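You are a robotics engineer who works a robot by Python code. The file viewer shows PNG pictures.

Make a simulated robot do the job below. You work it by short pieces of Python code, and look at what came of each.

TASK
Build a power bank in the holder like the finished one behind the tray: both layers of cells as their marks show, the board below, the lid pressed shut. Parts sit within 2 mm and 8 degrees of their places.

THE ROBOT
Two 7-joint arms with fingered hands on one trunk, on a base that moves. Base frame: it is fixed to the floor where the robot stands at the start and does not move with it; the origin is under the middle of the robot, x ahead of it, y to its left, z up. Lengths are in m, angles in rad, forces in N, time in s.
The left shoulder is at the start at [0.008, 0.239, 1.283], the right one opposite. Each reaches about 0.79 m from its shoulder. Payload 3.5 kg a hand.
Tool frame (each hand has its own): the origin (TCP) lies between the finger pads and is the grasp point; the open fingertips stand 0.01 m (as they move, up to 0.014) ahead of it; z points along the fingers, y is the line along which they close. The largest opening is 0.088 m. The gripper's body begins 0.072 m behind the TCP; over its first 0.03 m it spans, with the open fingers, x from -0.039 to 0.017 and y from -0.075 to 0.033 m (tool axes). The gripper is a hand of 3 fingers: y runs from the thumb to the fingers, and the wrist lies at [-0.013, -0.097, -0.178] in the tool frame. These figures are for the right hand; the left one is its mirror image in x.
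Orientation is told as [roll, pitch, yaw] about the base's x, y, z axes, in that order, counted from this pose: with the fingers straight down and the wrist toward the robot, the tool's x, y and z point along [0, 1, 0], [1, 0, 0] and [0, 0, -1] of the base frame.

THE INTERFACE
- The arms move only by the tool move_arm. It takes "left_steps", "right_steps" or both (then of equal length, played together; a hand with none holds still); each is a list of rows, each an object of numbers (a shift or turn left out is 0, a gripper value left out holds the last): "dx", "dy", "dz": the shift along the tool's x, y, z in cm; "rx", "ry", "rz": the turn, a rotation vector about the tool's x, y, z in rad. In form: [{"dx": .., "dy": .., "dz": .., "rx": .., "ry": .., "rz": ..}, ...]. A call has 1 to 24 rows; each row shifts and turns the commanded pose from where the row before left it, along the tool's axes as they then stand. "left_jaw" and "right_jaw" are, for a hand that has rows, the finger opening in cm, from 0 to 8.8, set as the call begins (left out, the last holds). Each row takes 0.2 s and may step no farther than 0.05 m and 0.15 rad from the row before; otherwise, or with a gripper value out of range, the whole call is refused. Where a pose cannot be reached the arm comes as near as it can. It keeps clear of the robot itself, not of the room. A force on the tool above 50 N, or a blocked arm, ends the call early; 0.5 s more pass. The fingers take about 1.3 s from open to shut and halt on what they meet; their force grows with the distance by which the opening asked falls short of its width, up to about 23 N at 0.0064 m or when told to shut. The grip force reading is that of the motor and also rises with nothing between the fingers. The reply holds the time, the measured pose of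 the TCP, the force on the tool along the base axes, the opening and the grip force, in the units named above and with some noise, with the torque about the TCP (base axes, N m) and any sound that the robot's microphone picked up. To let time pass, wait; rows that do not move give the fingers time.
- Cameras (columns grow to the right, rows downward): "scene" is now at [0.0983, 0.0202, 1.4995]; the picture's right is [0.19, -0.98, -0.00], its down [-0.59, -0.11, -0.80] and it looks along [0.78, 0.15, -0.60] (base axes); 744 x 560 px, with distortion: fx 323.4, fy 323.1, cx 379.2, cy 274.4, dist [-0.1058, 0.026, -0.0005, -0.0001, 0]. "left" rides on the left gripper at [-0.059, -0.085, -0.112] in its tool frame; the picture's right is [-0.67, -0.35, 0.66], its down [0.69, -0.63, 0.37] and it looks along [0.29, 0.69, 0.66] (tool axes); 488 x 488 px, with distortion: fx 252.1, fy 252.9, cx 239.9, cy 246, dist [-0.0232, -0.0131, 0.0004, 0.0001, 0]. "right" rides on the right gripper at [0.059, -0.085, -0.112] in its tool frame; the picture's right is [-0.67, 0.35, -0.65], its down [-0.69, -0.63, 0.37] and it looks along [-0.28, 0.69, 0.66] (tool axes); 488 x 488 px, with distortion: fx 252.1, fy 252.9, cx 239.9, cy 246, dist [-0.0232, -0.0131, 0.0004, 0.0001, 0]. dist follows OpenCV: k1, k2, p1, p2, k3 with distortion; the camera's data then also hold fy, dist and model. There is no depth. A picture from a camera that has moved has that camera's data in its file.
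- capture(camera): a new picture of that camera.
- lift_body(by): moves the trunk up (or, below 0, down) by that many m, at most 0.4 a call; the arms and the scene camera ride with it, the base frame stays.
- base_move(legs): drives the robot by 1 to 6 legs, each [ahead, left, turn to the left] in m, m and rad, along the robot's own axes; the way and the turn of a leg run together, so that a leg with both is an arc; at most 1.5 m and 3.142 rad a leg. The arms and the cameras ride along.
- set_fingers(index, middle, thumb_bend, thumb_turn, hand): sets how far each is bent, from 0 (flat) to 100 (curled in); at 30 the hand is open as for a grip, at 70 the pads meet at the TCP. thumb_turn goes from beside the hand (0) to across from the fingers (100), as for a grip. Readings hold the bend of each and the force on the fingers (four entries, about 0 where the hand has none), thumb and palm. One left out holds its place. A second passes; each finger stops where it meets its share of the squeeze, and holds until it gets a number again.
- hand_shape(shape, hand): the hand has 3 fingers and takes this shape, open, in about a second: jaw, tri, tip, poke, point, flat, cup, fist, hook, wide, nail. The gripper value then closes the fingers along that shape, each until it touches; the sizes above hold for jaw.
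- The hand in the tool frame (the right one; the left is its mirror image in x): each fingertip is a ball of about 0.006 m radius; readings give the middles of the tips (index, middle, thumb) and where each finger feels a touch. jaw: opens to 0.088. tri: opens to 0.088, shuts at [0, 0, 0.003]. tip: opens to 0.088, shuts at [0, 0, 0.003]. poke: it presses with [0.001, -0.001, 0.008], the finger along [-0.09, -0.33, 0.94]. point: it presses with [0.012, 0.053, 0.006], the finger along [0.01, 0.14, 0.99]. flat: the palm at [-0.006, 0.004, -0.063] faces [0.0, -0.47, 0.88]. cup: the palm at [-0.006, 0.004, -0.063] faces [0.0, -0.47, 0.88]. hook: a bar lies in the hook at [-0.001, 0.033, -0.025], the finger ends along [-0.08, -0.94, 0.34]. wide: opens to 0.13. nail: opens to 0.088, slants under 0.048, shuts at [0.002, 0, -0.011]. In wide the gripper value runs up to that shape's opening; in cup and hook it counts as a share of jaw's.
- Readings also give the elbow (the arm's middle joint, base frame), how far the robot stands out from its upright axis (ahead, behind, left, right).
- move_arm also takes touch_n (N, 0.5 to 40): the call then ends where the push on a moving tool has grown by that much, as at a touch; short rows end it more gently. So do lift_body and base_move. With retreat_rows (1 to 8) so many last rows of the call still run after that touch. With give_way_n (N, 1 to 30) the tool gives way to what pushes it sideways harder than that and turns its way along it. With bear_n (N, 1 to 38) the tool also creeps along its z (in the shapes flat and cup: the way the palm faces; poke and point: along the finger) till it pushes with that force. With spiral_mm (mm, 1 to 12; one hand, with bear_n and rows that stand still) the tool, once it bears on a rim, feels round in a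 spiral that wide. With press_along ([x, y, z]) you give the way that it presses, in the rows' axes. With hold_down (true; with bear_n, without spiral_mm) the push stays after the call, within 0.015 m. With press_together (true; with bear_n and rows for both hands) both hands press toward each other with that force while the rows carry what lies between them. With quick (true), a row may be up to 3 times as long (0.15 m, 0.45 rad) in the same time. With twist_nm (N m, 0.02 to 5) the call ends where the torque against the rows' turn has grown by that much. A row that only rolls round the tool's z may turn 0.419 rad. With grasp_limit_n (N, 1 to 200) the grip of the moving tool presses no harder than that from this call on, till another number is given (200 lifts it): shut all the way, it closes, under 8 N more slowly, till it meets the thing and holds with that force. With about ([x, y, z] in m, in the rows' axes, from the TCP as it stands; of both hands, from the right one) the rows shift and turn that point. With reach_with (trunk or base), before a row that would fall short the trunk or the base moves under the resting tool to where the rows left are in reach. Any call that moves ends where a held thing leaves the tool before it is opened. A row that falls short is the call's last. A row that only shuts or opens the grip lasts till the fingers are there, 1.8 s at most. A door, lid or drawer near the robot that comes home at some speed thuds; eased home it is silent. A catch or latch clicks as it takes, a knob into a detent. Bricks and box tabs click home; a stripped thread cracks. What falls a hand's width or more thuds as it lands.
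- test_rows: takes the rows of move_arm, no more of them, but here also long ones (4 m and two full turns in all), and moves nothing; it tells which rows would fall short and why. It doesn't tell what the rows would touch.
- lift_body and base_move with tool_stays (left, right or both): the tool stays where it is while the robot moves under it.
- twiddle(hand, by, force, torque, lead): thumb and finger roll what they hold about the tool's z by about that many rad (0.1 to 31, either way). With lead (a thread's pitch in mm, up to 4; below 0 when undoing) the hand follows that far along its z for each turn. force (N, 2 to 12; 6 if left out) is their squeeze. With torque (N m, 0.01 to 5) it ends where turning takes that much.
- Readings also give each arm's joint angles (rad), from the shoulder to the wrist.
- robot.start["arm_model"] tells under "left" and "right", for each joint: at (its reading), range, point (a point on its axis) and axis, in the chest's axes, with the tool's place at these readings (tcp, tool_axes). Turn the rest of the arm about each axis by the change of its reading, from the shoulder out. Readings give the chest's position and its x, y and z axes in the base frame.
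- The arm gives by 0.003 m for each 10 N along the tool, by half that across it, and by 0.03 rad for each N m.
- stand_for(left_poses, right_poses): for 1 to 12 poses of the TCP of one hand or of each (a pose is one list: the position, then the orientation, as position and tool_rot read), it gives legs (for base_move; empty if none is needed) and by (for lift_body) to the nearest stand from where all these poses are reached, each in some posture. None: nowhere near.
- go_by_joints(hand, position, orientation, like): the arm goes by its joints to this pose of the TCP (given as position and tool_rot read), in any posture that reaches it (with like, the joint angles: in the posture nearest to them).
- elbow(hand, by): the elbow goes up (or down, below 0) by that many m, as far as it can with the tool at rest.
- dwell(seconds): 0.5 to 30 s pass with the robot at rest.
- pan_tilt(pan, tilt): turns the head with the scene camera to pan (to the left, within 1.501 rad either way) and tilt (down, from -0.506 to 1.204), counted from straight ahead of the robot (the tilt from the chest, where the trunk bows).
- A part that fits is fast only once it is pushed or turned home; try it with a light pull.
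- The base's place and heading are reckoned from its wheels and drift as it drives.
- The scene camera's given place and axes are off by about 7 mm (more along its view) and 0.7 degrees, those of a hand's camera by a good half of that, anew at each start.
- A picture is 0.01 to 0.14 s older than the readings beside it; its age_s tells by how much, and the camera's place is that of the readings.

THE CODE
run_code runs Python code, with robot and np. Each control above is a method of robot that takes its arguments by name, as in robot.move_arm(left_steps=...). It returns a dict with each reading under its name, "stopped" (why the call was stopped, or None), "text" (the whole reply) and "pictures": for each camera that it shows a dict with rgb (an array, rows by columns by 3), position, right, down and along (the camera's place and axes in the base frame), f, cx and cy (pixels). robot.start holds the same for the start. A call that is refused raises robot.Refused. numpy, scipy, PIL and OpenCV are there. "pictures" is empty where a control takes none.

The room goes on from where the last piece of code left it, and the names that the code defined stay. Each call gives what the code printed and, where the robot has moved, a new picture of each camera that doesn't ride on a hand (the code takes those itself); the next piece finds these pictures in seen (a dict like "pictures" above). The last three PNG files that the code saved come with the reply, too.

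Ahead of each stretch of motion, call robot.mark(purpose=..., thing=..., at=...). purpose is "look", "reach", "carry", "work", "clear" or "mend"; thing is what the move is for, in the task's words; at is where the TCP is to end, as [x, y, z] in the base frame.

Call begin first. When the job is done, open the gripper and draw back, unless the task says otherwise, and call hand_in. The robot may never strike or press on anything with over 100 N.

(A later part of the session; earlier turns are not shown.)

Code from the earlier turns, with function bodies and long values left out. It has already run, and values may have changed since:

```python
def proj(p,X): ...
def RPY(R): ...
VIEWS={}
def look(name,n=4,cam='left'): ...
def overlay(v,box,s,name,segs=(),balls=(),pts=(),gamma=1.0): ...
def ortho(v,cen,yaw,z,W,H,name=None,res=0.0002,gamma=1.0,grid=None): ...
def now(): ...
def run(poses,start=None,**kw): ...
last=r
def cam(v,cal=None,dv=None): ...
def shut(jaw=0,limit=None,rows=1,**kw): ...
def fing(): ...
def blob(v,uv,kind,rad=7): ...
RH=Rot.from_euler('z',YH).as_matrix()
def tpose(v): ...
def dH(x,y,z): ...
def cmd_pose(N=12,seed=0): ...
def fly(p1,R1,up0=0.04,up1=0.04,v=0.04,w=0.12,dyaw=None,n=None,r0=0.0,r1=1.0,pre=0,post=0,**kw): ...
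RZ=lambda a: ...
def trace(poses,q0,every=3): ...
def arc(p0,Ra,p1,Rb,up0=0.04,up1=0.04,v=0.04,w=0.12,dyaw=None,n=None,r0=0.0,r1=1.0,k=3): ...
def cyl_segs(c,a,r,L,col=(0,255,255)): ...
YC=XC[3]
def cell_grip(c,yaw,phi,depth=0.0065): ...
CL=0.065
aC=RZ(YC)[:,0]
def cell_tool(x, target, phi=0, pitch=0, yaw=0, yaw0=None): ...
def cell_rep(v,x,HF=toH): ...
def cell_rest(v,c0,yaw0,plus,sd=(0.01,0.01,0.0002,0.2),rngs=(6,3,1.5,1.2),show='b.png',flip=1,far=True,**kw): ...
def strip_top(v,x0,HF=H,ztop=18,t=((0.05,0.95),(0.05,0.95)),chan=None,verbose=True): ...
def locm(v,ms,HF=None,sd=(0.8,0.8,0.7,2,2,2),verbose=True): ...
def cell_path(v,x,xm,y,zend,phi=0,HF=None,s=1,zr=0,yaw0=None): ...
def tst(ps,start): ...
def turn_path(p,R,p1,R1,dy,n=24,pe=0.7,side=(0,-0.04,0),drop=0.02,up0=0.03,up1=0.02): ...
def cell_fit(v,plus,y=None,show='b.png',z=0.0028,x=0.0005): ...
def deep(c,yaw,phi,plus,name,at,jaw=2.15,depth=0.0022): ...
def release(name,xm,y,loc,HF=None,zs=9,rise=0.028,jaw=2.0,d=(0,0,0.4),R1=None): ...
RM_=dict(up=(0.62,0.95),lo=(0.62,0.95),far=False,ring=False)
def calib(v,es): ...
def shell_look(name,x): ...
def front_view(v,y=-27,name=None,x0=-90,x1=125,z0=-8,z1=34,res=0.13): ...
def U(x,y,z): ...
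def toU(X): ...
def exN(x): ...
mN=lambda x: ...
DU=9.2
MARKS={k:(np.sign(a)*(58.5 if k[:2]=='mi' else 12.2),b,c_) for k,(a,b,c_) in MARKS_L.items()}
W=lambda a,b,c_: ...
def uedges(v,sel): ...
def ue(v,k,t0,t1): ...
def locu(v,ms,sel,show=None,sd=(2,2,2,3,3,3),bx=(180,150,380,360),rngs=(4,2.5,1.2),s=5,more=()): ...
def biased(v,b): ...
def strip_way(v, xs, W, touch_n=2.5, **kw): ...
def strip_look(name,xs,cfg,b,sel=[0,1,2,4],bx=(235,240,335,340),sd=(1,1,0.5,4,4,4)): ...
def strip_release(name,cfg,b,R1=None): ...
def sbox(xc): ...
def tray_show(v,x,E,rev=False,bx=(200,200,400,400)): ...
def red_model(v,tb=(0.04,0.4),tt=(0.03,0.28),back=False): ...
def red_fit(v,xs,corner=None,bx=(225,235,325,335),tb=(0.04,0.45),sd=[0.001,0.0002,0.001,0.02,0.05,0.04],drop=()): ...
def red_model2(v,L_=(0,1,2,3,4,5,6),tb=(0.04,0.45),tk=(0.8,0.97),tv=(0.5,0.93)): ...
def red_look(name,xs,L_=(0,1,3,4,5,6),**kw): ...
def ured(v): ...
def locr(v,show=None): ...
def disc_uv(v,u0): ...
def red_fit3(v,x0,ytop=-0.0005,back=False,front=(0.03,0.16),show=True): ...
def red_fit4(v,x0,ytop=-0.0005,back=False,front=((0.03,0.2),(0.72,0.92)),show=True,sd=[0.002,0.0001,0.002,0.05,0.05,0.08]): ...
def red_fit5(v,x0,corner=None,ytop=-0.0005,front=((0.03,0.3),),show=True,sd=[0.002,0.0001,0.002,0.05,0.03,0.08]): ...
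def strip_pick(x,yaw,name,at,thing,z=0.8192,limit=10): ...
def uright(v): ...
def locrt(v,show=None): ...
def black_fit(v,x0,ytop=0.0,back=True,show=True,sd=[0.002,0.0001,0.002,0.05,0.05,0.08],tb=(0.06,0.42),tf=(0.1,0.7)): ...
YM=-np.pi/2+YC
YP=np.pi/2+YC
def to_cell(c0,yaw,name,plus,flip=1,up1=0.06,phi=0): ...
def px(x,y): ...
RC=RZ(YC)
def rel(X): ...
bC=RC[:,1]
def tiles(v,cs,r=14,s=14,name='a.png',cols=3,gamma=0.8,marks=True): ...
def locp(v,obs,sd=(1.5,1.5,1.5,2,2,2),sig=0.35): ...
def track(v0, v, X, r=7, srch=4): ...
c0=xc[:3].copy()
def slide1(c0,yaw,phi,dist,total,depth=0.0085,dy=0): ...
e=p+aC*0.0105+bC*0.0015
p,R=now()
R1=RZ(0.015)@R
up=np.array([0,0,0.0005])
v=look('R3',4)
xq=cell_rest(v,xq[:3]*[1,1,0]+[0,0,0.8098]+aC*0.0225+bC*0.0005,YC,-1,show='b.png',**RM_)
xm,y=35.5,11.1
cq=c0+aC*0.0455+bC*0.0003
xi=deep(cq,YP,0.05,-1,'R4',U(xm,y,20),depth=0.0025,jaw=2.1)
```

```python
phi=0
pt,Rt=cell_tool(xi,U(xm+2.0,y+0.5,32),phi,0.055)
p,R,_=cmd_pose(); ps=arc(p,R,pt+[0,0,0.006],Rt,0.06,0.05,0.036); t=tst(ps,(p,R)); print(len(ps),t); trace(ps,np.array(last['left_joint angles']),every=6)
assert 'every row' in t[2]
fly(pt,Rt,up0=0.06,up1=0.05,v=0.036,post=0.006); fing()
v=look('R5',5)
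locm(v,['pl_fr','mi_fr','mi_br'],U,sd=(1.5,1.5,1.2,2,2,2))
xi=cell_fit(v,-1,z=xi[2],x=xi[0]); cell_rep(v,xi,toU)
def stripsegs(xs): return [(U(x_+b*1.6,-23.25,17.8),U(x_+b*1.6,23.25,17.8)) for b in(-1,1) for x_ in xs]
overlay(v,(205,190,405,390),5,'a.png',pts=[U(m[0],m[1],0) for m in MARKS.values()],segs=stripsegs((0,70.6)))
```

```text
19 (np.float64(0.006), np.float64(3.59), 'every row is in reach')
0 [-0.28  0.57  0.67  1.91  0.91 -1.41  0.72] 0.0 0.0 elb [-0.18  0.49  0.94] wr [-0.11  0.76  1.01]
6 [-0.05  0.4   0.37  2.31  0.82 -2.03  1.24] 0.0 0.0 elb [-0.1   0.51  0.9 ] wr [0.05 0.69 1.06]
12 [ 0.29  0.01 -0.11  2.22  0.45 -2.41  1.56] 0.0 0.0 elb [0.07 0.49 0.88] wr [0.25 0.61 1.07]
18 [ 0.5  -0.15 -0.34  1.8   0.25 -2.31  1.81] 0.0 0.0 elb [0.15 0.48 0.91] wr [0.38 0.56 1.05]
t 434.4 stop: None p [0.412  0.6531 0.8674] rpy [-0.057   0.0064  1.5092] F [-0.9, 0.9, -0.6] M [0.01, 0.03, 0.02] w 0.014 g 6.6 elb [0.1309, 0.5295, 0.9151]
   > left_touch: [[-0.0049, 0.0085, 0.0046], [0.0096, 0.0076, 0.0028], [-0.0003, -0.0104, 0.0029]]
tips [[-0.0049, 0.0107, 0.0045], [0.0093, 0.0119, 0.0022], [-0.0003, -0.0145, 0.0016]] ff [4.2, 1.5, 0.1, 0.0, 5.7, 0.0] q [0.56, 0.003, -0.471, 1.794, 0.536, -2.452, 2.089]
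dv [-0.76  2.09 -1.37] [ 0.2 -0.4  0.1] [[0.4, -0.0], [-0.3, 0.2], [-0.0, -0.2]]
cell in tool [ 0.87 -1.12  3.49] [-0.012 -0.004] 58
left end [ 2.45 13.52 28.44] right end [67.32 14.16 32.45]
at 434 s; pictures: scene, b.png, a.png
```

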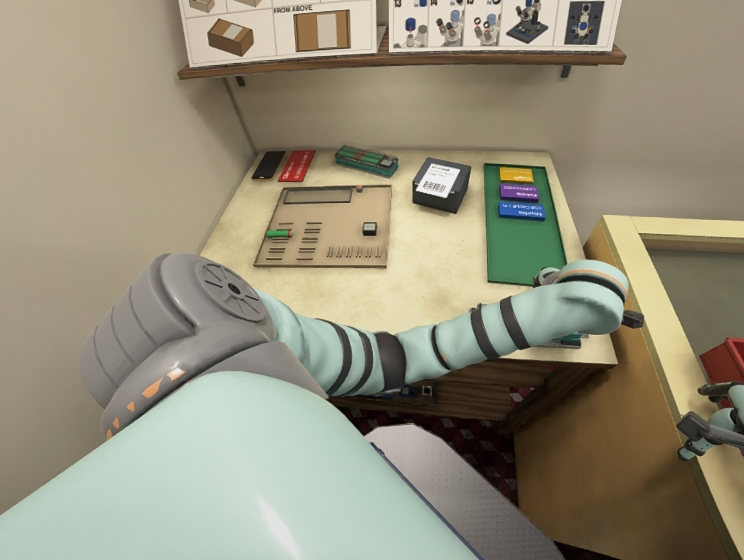

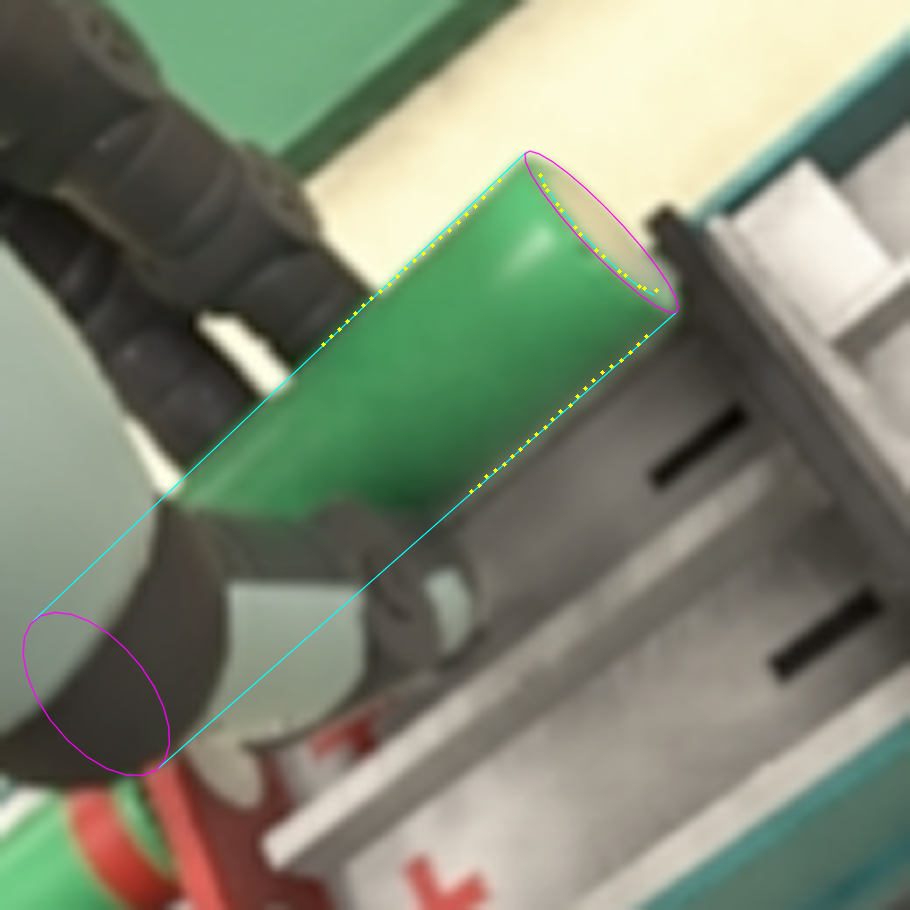

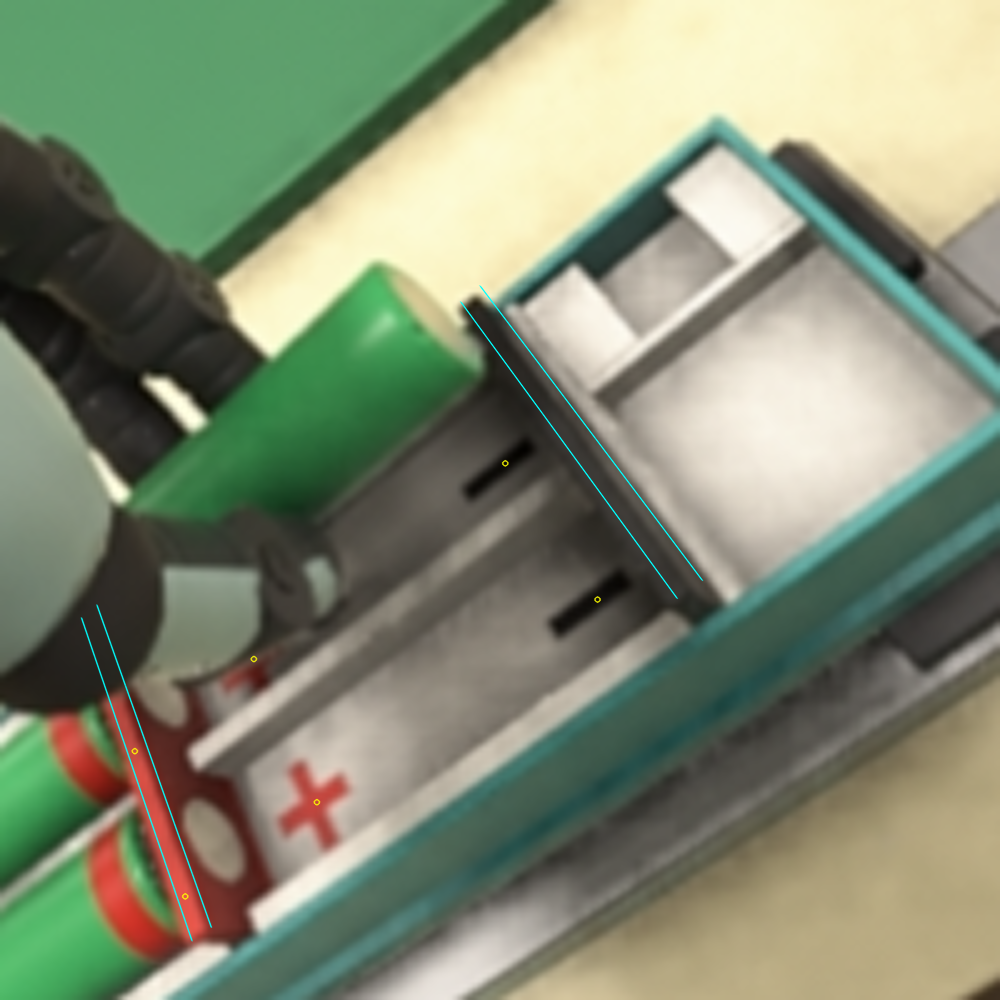

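```python
v=VIEWS['R5']
def ap(x,y,box=(205,190),s=5): return np.array([box[0]+(x+0.5)/s-0.5,box[1]+(y+0.5)/s-0.5])
PT={k:U(*MARKS[k][:2],0) for k in('pl_fr','mi_fr','mi_br')}; PT['BR']=U(109.95,26.15,DU); PT['FR']=U(109.95,-26.15,DU)
locp(v,list(zip(PT.values(),[ap(315,804),ap(591,604),ap(499,468),ap(718,116)])))
xi=cell_fit(v,-1,z=xi[2],x=xi[0],y=-0.0011,show=None); cell_rep(v,xi,toU)
print(strip_top(v,0,U,17.8,t=((0.05,0.5),(0.05,0.5))),strip_top(v,70.6,U,17.8))
uv=proj(cam(v),list(PT.values())); tiles(v,uv,name='b.png')
overlay(v,(205,190,425,390),5,'a.png',pts=[U(m[0],m[1],0) for m in MARKS.values()],segs=stripsegs((0,70.6)),gamma=0.6)
print((cmd_pose()[0]-now()[0])@RH*1000)
```

```text
dv [0.76 1.21 0.73] [-0.1  0.4 -1.1] [[-0.2, -0.1], [-0.2, -0.1], [0.1, 0.2], [0.3, -0.0]]
cell in tool [ 0.89 -1.05  3.58] [-0.012 -0.004] 58
left end [ 3.95 12.76 30.47] right end [68.83 13.31 34.43]
strip top x [-0.9  -0.12  1.72] [21, 21]
strip top x [70.61  0.13  1.74] [23, 37]
[-0.9006 -0.1191  1.7198] [70.6075  0.1289  1.7355]
[ 2.0611 -0.302   0.3747]
at 434 s; pictures: scene, b.png, a.png
```

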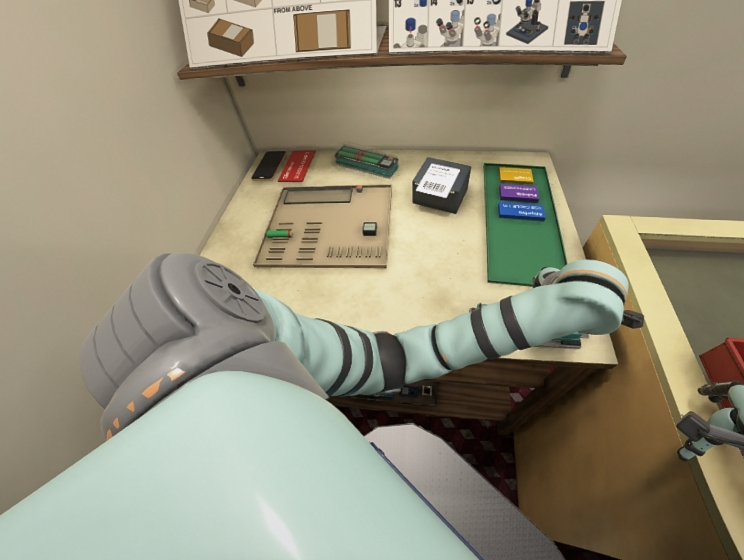

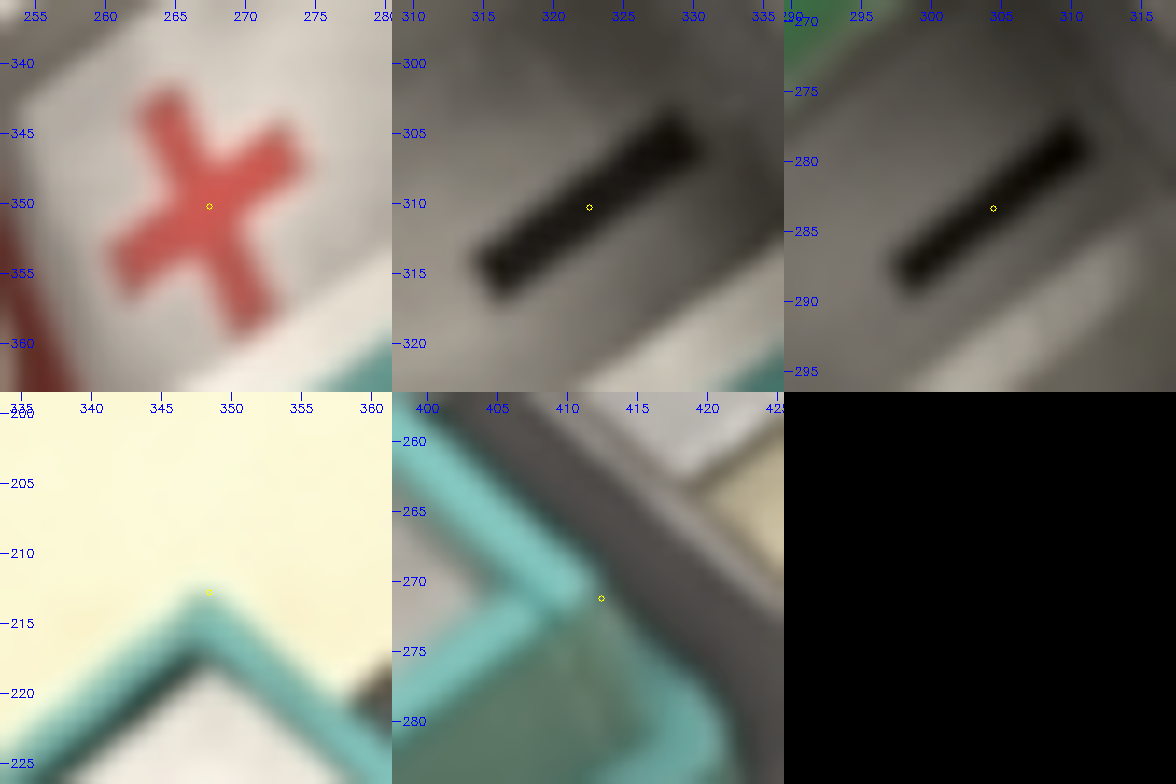

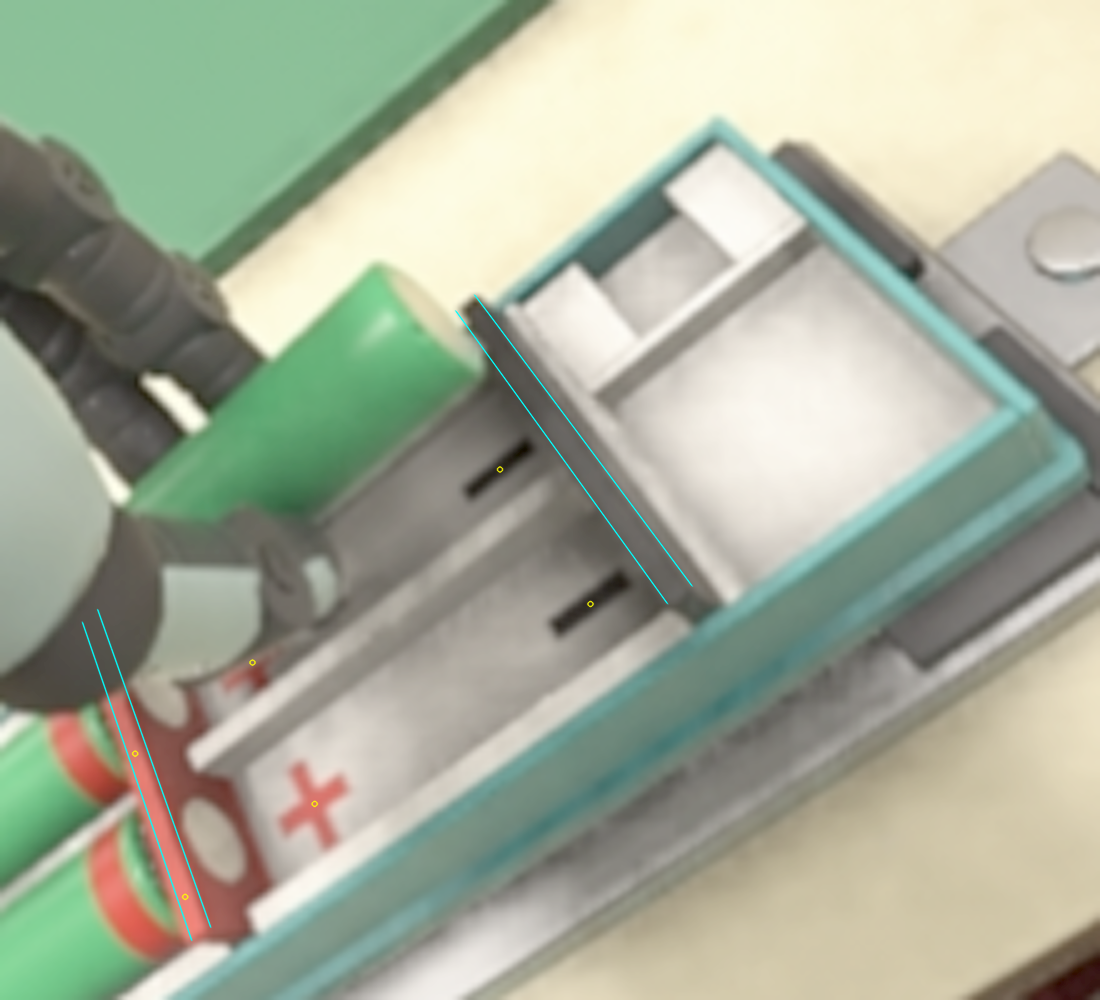

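```python
xm=34.6
p,R=tpose(v); st=(p+dH(1.2,-0.2,0.2),R)
ps=[cell_tool(xi,U(xm+0.8,y+0.3,30.6),phi,0.06)]+cell_path(v,xi,xm,y,18.6,phi,U)
run(ps,st,touch_n=2.5); fing()
v0=v; v=look('R6',5); v['dv']=v0['dv'].copy()
TP=[PT['pl_fr'],PT['mi_fr'],PT['BR'],PT['FR'],U(70.6,-23.25,17.8)]
locp(v,[(X,track(v0,v,X)) for X in TP])
xi2=cell_fit(v,-1,y=-0.001,z=xi[2],x=xi[0],show=None); cell_rep(v,xi2,toU)
overlay(v,(205,190,425,390),5,'a.png',pts=[U(m[0],m[1],0) for m in MARKS.values()],segs=stripsegs((-0.9,70.6)),gamma=0.6)
```

```text
t 436.4 stop: None p [0.409  0.6535 0.8534] rpy [ 0.0007 -0.0014  1.4984] F [0.9, 0.1, -0.4] M [0.0, 0.01, 0.04] w 0.0134 g 6.5 elb [0.1309, 0.5285, 0.9132]
   > left_touch: [[-0.0059, 0.0078, 0.004], [0.0095, 0.0078, 0.0039], [-0.0008, -0.0106, 0.0023]]
tips [[-0.0049, 0.0107, 0.0045], [0.0093, 0.0119, 0.0022], [-0.0003, -0.0145, 0.0016]] ff [4.2, 1.8, 0.0, 0.1, 5.9, 0.1] q [0.557, 0.003, -0.494, 1.751, 0.517, -2.45, 2.077]
dv [ 0.64 -0.26  0.6 ] [-0.5 -0.3  0.6] [[0.1, 0.4], [0.6, -0.1], [-0.1, 0.0], [0.2, 0.2], [-1.6, -0.7]]
cell in tool [ 1.01 -0.93  3.99] [-0.013 -0.001] 55
left end [ 0.44 11.92 17.95] right end [65.44 11.78 17.99]
at 436 s; pictures: scene, a.png
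```

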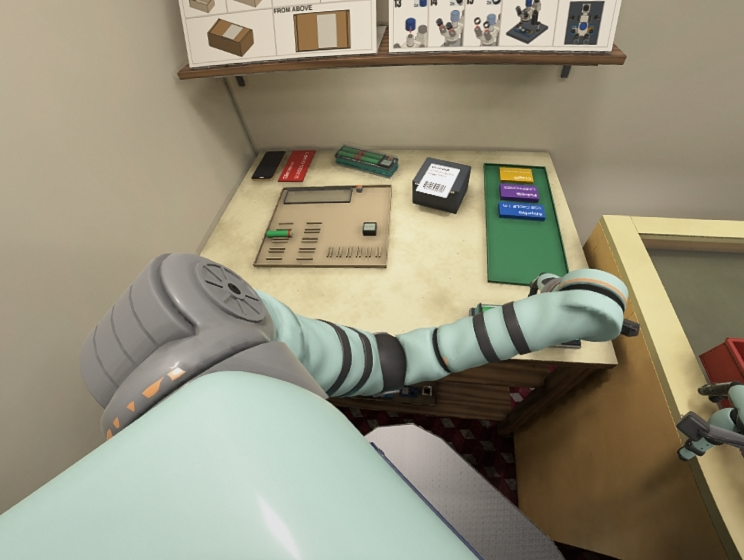

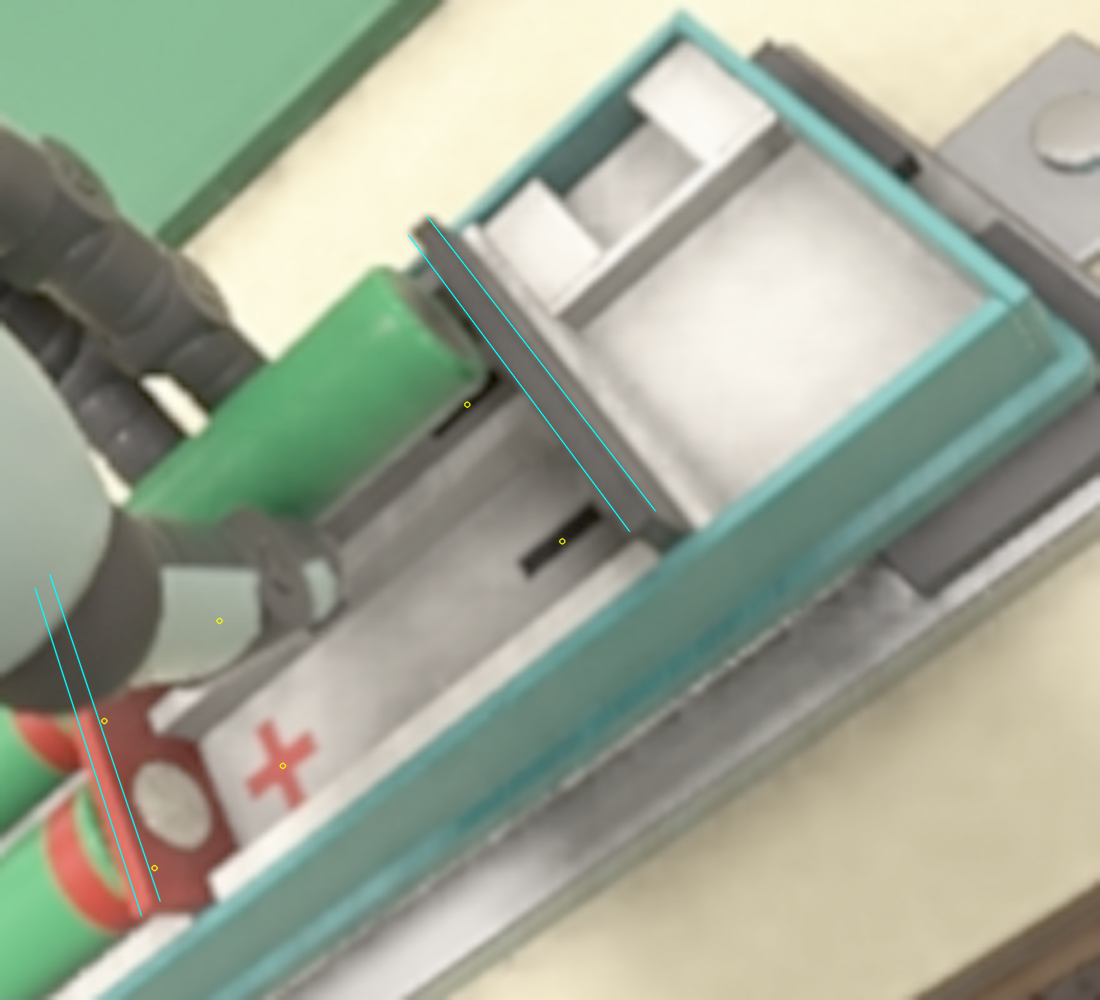

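```python
p,R=now(); print((cmd_pose()[0]-p)@RH*1000)
run([(p+dH(1.4,-0.4,-0.4),R),(p+dH(2.2,-0.6,-0.8),R)],(p,R),touch_n=2.5); fing(); print((now()[0]-p)@RH*1000)
v=release('R7',35.3,y,None,HF=U,d=(0,0,0.2),jaw=2.0)
locp(v,[(X,np.array(blob(v,proj(cam(v),X)[0],'red',12))) for X in [PT['pl_fr']]]+[(X,track(VIEWS['R5'],v,X)) for X in (PT['BR'],PT['FR'],PT['mi_fr'])])
overlay(v,(205,220,405,420),5,'a.png',segs=cyl_segs(U(35.3,y,9),U(1,0,0)*1000-U(0,0,0)*1000,0.009,CL)+stripsegs((-0.9,70.6)),gamma=0.8)
```

```text
[ 2.4784 -2.105   0.3457]
t 437.2 stop: None p [0.4111 0.6508 0.8523] rpy [ 0.    -0.001  1.498] F [0.3, -0.1, -0.8] M [0.01, 0.01, -0.03] w 0.0134 g 6.4 elb [0.1317, 0.5282, 0.9148]
   > left_touch: [[-0.0049, 0.0078, 0.0045], [0.0101, 0.0085, 0.0025], [-0.0002, -0.0098, 0.0028]]
tips [[-0.0049, 0.0107, 0.0045], [0.0093, 0.0119, 0.0022], [-0.0003, -0.0145, 0.0016]] ff [4.2, 1.8, 0.0, 0.1, 5.9, 0.0] q [0.56, 0.0, -0.496, 1.744, 0.513, -2.447, 2.077]
[ 2.3207 -2.4484 -1.0775]
t 439.6 stop: None p [0.4111 0.6525 0.88  ] rpy [ 0.002  -0.0033  1.4969] F [-0.9, -0.2, 1.0] M [-0.01, 0.0, -0.01] w 0.0195 g 0.0 elb [0.1444, 0.5312, 0.9176]
dv [-0.    0.26  0.69] [-0.2 -0.5  0.9] [[0.2, 0.1], [0.0, -0.1], [-0.1, -0.2], [-0.1, 0.3]]
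at 440 s; pictures: scene, a.png
```

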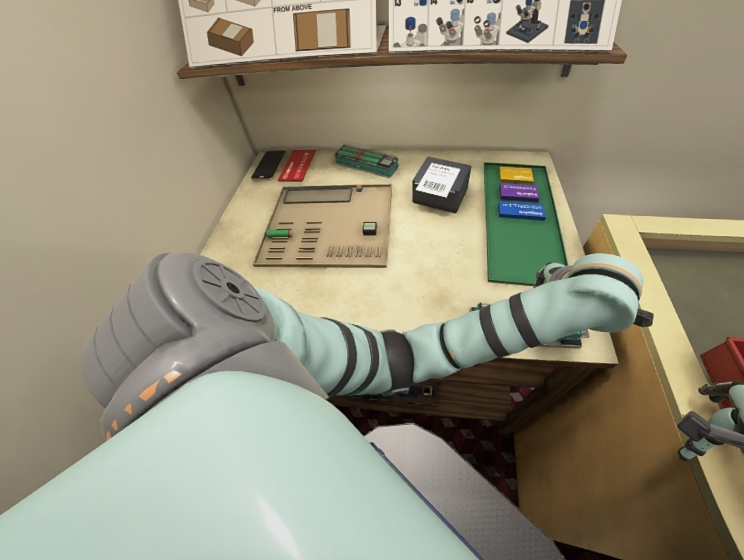

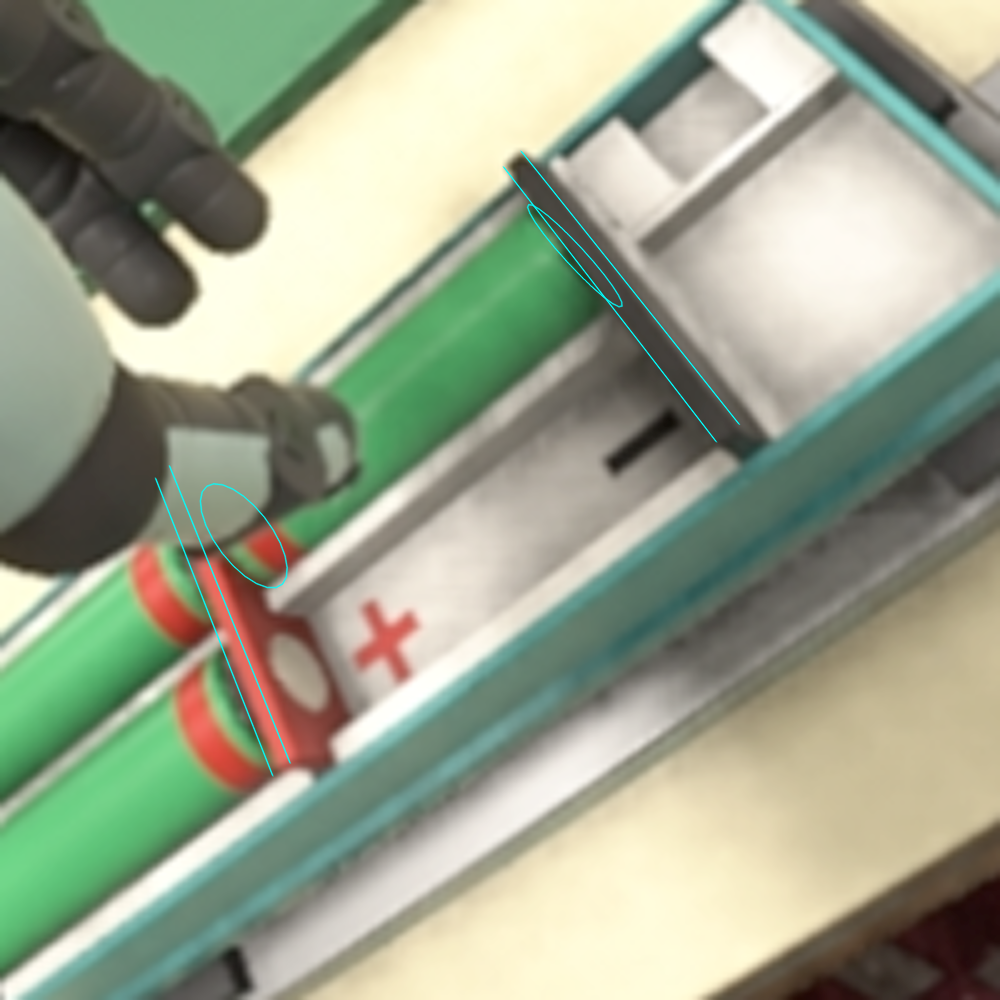

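```python
c0=np.array([-0.1436,0.9030,0.810])
p,R,_=cmd_pose()
for ph in(-0.1,-0.14):
    p1,R1=cell_grip(c0,YM,ph,depth=0.0225)
    dy=YM-RPY(R)[2]
    ps=turn_path(p,R,p1,R1,dy); print(ph,tst(ps,(p,R))); q=trace(ps,np.array(last['left_joint angles']),every=3)
    q=trace([cell_grip(c0+aC*d,YM,ph,depth=dp) for d,dp in((0,0.008),(0.04,0.008),(0.04,0.0025))],q,every=1)
print([ (j['range']) for j in robot.start['arm_model']['left']['joints']] if 'joints' in robot.start['arm_model']['left'] else robot.start['arm_model']['left'])
```

```text
-0.1 (np.float64(0.141), np.float64(4.23), 'every row is in reach')
0 [ 0.58 -0.02 -0.46  1.83  0.62 -2.61  2.1 ] 0.0 0.0 elb [0.14 0.53 0.92] wr [0.38 0.55 1.06]
3 [ 0.35  0.4  -0.36  2.27  0.92 -2.37  1.67] 0.0 0.0 elb [0.   0.58 0.91] wr [0.24 0.6  1.07]
6 [-0.01  0.74  0.08  2.34  1.22 -1.76  0.83] 0.0 0.0 elb [-0.14  0.58  0.95] wr [0.1  0.68 1.07]
9 [-0.2   0.81  0.47  2.03  1.77 -1.68 -0.06] 0.0 0.0 elb [-0.2   0.55  0.98] wr [-0.03  0.77  1.06]
12 [-0.15  0.96  0.57  1.5   2.22 -2.02 -0.68] 0.0 0.0 elb [-0.2   0.59  1.02] wr [-0.13  0.86  1.05]
15 [ 0.28  1.13  0.41  0.65  2.28 -2.49 -1.27] 0.0 0.0 elb [-0.15  0.67  1.06] wr [-0.2   0.95  1.04]
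18 [ 0.53  1.13  0.28  0.39  2.07 -2.63 -1.69] 0.0 0.0 elb [-0.1   0.71  1.08] wr [-0.18  0.98  1.03]
21 [ 0.5   1.08  0.24  0.52  2.03 -2.76 -1.91] 0.0 0.0 elb [-0.1   0.7   1.07] wr [-0.14  0.98  1.02]
23 [ 0.47  1.07  0.24  0.6   2.03 -2.8  -1.96] 0.0 0.0 elb [-0.1   0.7   1.06] wr [-0.13  0.98  1.02]
0 [ 0.52  1.05  0.21  0.51  1.85 -2.64 -2.15] 0.0 0.0 elb [-0.09  0.7   1.06] wr [-0.13  0.98  1.  ]
1 [ 0.48  1.04  0.11  0.67  2.09 -2.72 -1.91] 0.0 0.0 elb [-0.09  0.7   1.05] wr [-0.09  0.98  1.  ]
2 [ 0.49  1.03  0.12  0.64  2.03 -2.68 -1.96] 0.0 0.0 elb [-0.09  0.7   1.05] wr [-0.09  0.98  1.  ]
-0.14 (np.float64(0.141), np.float64(4.23), 'every row is in reach')
0 [ 0.58 -0.02 -0.46  1.83  0.62 -2.61  2.1 ] 0.0 0.0 elb [0.14 0.53 0.92] wr [0.38 0.55 1.06]
3 [ 0.35  0.4  -0.35  2.27  0.93 -2.38  1.67] 0.0 0.0 elb [0.01 0.58 0.91] wr [0.24 0.6  1.07]
6 [-0.    0.72  0.08  2.34  1.23 -1.79  0.84] 0.0 0.0 elb [-0.14  0.58  0.95] wr [0.1  0.68 1.07]
9 [-0.19  0.8   0.47  2.04  1.77 -1.72 -0.04] 0.0 0.0 elb [-0.19  0.55  0.98] wr [-0.02  0.77  1.06]
12 [-0.14  0.95  0.58  1.52  2.2  -2.04 -0.66] 0.0 0.0 elb [-0.2   0.59  1.01] wr [-0.13  0.86  1.05]
15 [ 0.24  1.12  0.44  0.73  2.26 -2.48 -1.24] 0.0 0.0 elb [-0.15  0.67  1.06] wr [-0.2   0.95  1.04]
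18 [ 0.43  1.11  0.35  0.55  2.13 -2.67 -1.57] 0.0 0.0 elb [-0.12  0.69  1.07] wr [-0.17  0.97  1.03]
21 [ 0.42  1.06  0.32  0.66  2.08 -2.81 -1.81] 0.0 0.0 elb [-0.11  0.69  1.05] wr [-0.14  0.97  1.02]
23 [ 0.39  1.06  0.29  0.72  2.07 -2.81 -1.9 ] 0.0 0.0 elb [-0.11  0.69  1.05] wr [-0.13  0.97  1.02]
0 [ 0.43  1.03  0.3   0.64  1.89 -2.69 -2.06] 0.0 0.0 elb [-0.1   0.69  1.05] wr [-0.13  0.97  1.01]
1 [ 0.42  1.02  0.19  0.77  2.08 -2.73 -1.87] 0.0 0.0 elb [-0.1   0.69  1.04] wr [-0.09  0.97  1.01]
2 [ 0.43  1.01  0.2   0.74  2.02 -2.7  -1.91] 0.0 0.0 elb [-0.1   0.69  1.04] wr [-0.09  0.97  1.  ]
{'at': [-0.56898, 0.91944, 0.7758, 1.68023, 1.79612, -1.37235, -0.14975], 'range': [[-1.15192, 2.96706], [-0.40143, 2.56563], [-2.56563, 2.56563], [0.03491, 2.51327], [-2.86234, 2.86234], [-2.86234, 2.86234], [-3.00197, 3.00197]], 'point': [[0.0394, 0.1708, 0.0015], [0.0287, 0.2373, 0.0046], [-0.0109, 0.3058, -0.039], [-0.0797, 0.4817, -0.137], [-0.0107, 0.5483, -0.1338], [0.1571, 0.6398, -0.0986], [0.1915, 0.6399, -0.1416]], 'axis': [[0.0002, -0.9548, -0.2972], [0.8426, 0.1602, -0.5141], [0.4385, -0.7582, 0.4825], [0.3669, -0.3391, -0.8663], [-0.8634, -0.4708, -0.1814], [-0.2105, -0.8573, 0.4698], [-0.624, -0.002, 0.7814]], 'slides': [False, False, False, False, False, False, False], 'tcp': [0.259, 0.6275, -0.2736], 'tool_axes': [[-0.0007, 1.0, 0.002], [0.9996, 0.0007, 0.0281], [0.0281, 0.002, -0.9996]]}
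at 440 s; pictures: scene
```

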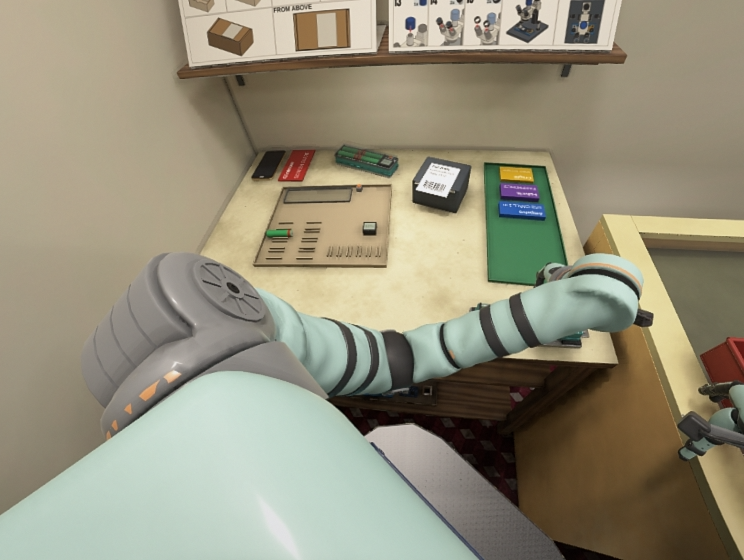

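```python
ph=-0.1
p1,R1=cell_grip(c0,YM,ph,depth=0.0225); ps=turn_path(p,R,p1,R1,dy)
robot.mark(purpose='reach',thing='cell',at=np.round(cell_grip(c0,YM,ph,depth=0.008)[0],4).tolist())
run(ps,(p,R),left_jaw=2.3); fing()
v=look('S0',4); xc=cell_rest(v,c0,YC,1,flip=-1,**RM_); print((xc[:3]-c0)*1000)
ortho(v,xc[:2]+aC[:2]*0.03,YC,0.8055,0.16,0.1,'a.png',res=0.00015,grid=0.01)
```

```text
t 445.4 stop: None p [-0.1448  0.9006  0.8286] rpy [ 0.0024  0.0976 -1.6   ] F [-0.7, 0.0, 0.2] M [0.0, 0.0, 0.02] w 0.0216 g 0.0 elb [-0.1184, 0.6956, 1.0734]
tips [[-0.0053, 0.0177, 0.0037], [0.0089, 0.018, 0.0039], [0.0006, -0.0177, 0.0035]] ff [0.0, 0.0, 0.0, 0.0, 0.1, 0.0] q [0.433, 1.152, -0.019, 0.637, 2.192, -2.625, -2.04]
cell [-0.1426  0.901   0.8094 -0.0225] 56
[ 1.0429 -1.9955 -0.6251]
at 445 s; pictures: scene, b.png, a.png
```

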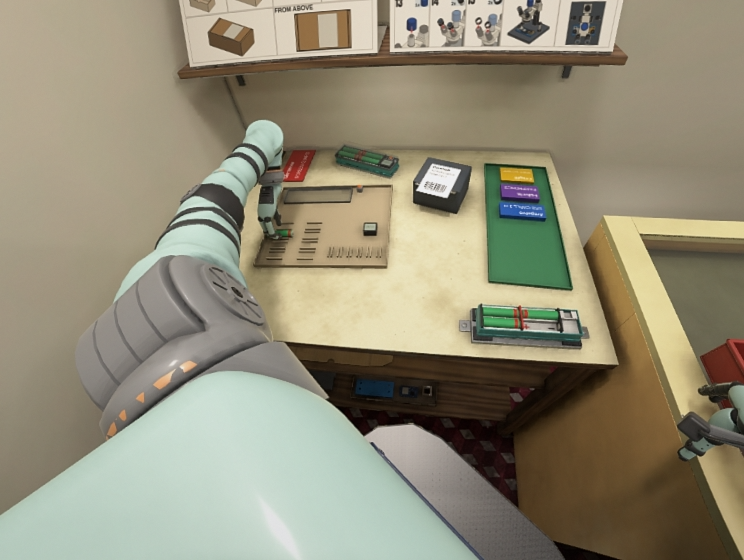

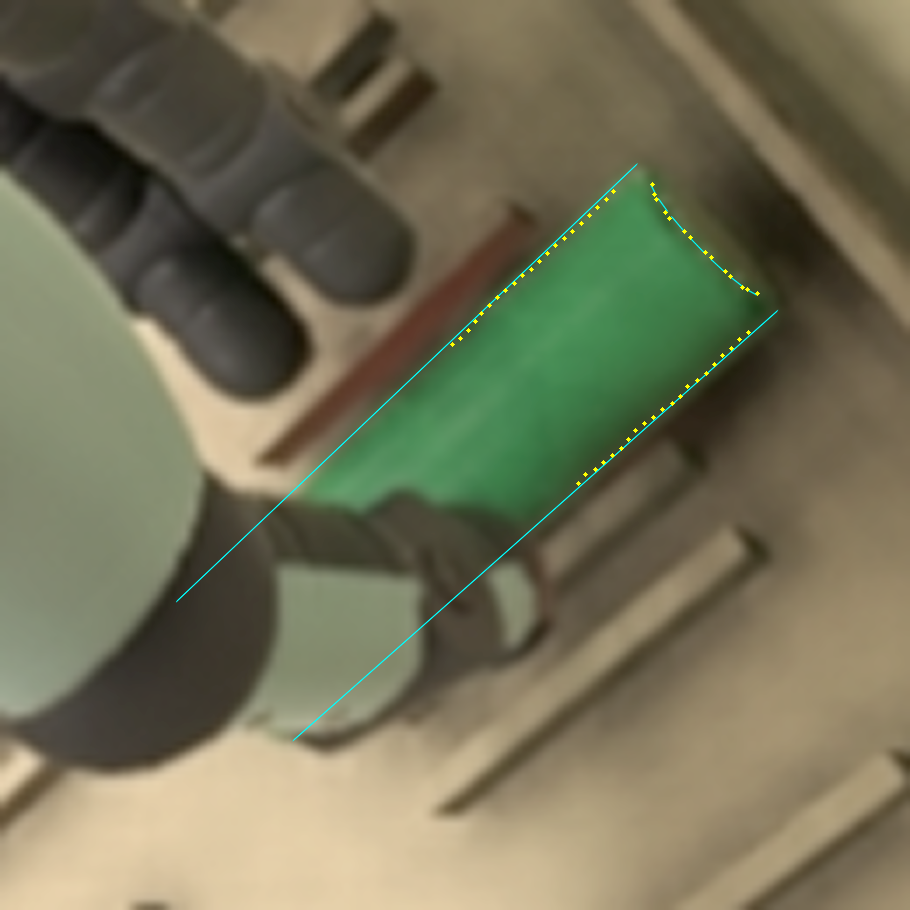

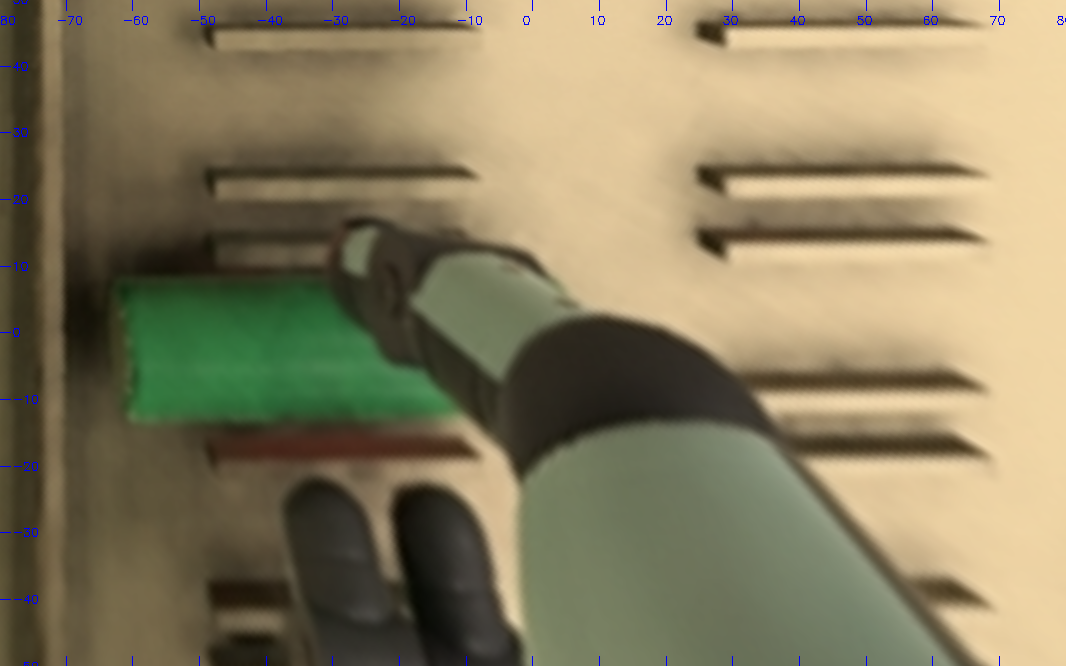

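```python
c0=xc[:3].copy(); c0[2]=0.8100; c0[1]+=0.0003
slide1(c0,YM,ph,0.023,0.0385,depth=0.0085,dy=0.0005)
v=look('S1',4); xq=cell_rest(v,c0+aC*0.022,YC,1,flip=-1,**RM_); print(rel(xq[:3]),xq[3]-YC,rel(now()[0]))
ortho(v,c0[:2]+aC[:2]*0.03,YC,0.8055,0.16,0.1,'a.png',res=0.00015,grid=0.01)
```

```text
t 446.5 stop: None p [-0.1441  0.8997  0.8192] rpy [ 0.0034  0.1012 -1.6084] F [1.6, 1.3, 0.4] M [-0.03, 0.0, 0.03] w 0.0216 g 0.0 elb [-0.1127, 0.6937, 1.0652]
   > left_touch: [[-0.002, 0.0194, 0.0091], -, -]
tips [[-0.0053, 0.0177, 0.0037], [0.0089, 0.018, 0.0039], [0.0006, -0.0177, 0.0035]] ff [1.0, 0.0, 0.0, 0.1, 0.1, 0.0] q [0.436, 1.127, -0.007, 0.618, 2.119, -2.578, -2.094]
[ 1.41 -0.72  9.32]
t 447.4 stop: None p [-0.1441  0.8995  0.8188] rpy [ 0.0035  0.1009 -1.6085] F [-0.5, -0.9, 0.8] M [0.0, 0.01, -0.03] w 0.0142 g 3.7 elb [-0.1127, 0.6937, 1.0652]
   > left_mean force: [-0.05, -0.62, 1.03]
   > left_touch: [[-0.0054, 0.0083, 0.0053], [0.0131, 0.0124, 0.0092], [0.0005, -0.0081, 0.0035]]
tips [[-0.0056, 0.0115, 0.0043], [0.009, 0.0136, 0.0027], [0.0, -0.0145, 0.0023]] ff [2.7, 1.4, 0.1, 0.1, 2.9, 0.1] q [0.436, 1.126, -0.007, 0.618, 2.119, -2.578, -2.096]
t 448.4 stop: None p [-0.1193  0.9002  0.8174] rpy [-0.0004  0.0992 -1.6104] F [-0.9, -1.1, 0.9] M [-0.01, 0.02, 0.01] w 0.0127 g 3.8 elb [-0.108, 0.695, 1.0622]
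   > left_touch: [[-0.0061, 0.0086, 0.0064], [0.01, 0.0077, 0.0049], [-0.0005, -0.0088, 0.004]]
tips [[-0.0042, 0.0114, 0.0039], [0.0088, 0.0117, 0.0032], [-0.0002, -0.0125, 0.0026]] ff [3.9, 1.0, 0.0, 0.0, 3.6, 0.0] q [0.447, 1.114, -0.04, 0.679, 2.18, -2.602, -1.998]
cell [-0.1183  0.9029  0.8097 -0.032 ] 52
[24.16  2.42 -0.31] 0.002901905956394925 [23.33 -0.3   7.41]
at 448 s; pictures: scene, b.png, a.png
```

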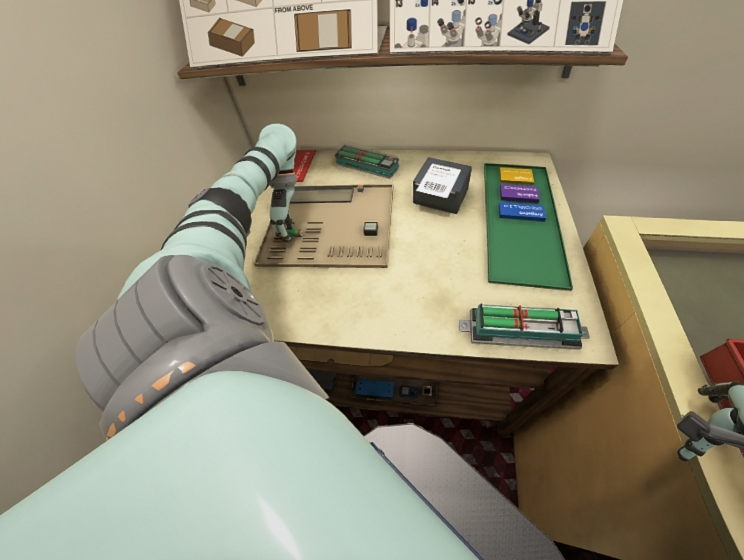

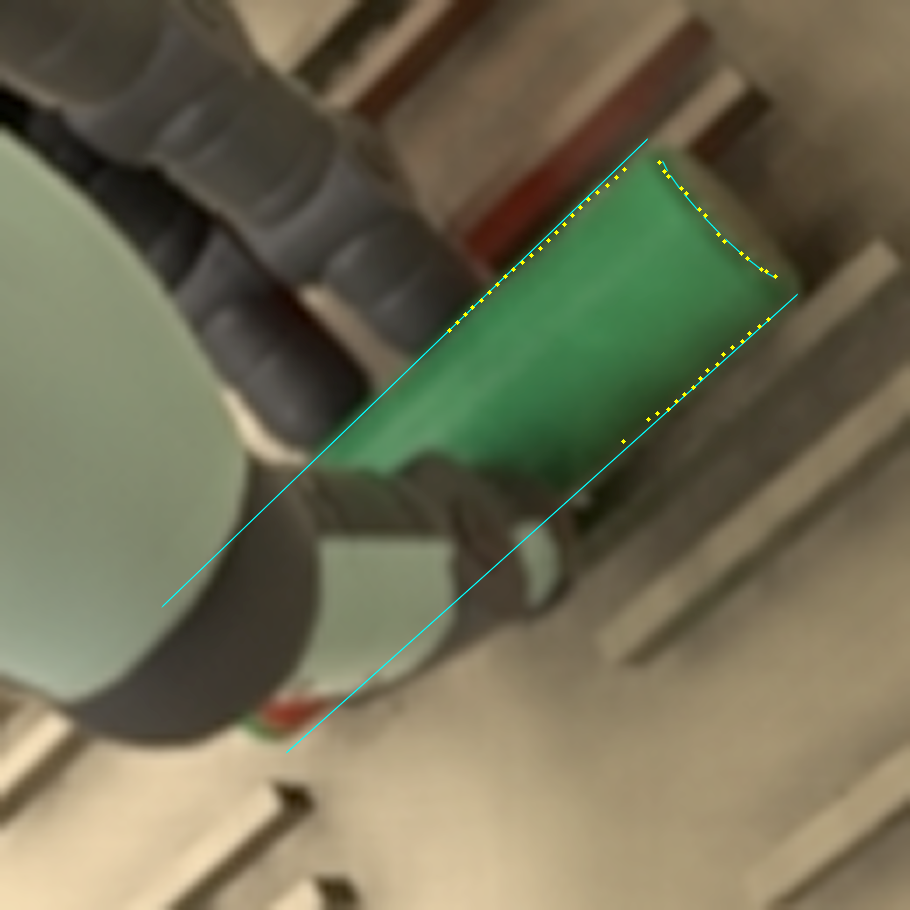

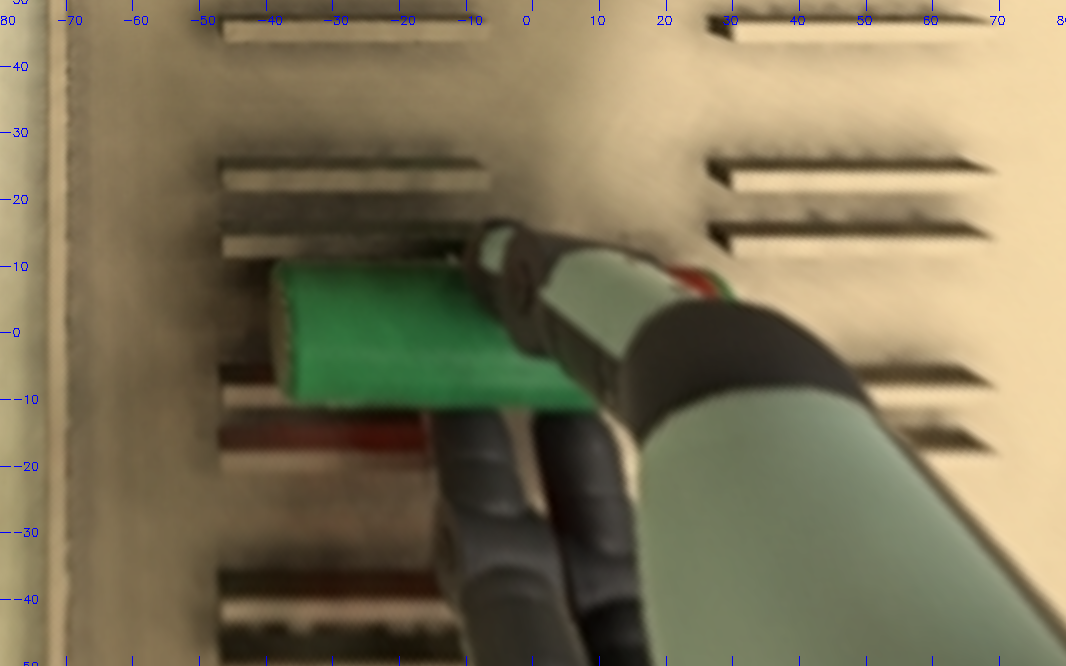

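```python
p,R=now(); print((cmd_pose()[0]-p)@RC*1000); up=np.array([0,0,0.0009])
run([(p-bC*0.0006+aC*0.001+up,R),(p-bC*0.0007+aC*0.006+up,R),(p-bC*0.0007+aC*0.013+up,R),(p-bC*0.0007+aC*0.0155+up,R)],(p,R)); fing()
v=look('S2',4); xq=cell_rest(v,xq[:3]+aC*0.015-bC*0.0007,YC,1,flip=-1,**RM_); print(rel(xq[:3]),xq[3]-YC,rel(now()[0]))
ortho(v,c0[:2]+aC[:2]*0.03,YC,0.8055,0.16,0.1,'a.png',res=0.00015,grid=0.01)
```

```text
[-0.8337  1.6886  2.8835]
t 449.5 stop: None p [-0.1048  0.8985  0.8193] rpy [-0.0009  0.1019 -1.6098] F [-0.5, -0.7, 0.0] M [-0.01, 0.01, 0.03] w 0.0125 g 3.3 elb [-0.1122, 0.695, 1.0614]
   > left_touch: [[-0.0049, 0.0072, 0.0042], [0.0106, 0.0068, 0.0048], [-0.0016, -0.0097, 0.0048]]
tips [[-0.0042, 0.0114, 0.0039], [0.0088, 0.0117, 0.0032], [-0.0009, -0.0131, 0.0028]] ff [2.8, 0.7, 0.0, 0.0, 3.6, 0.0] q [0.436, 1.114, -0.063, 0.742, 2.234, -2.609, -1.929]
cell [-0.1042  0.9009  0.8096 -0.064 ] 50
[38.3   0.91 -0.35] -0.029093174082290854 [37.78 -1.44  9.28]
at 449 s; pictures: scene, b.png, a.png
```

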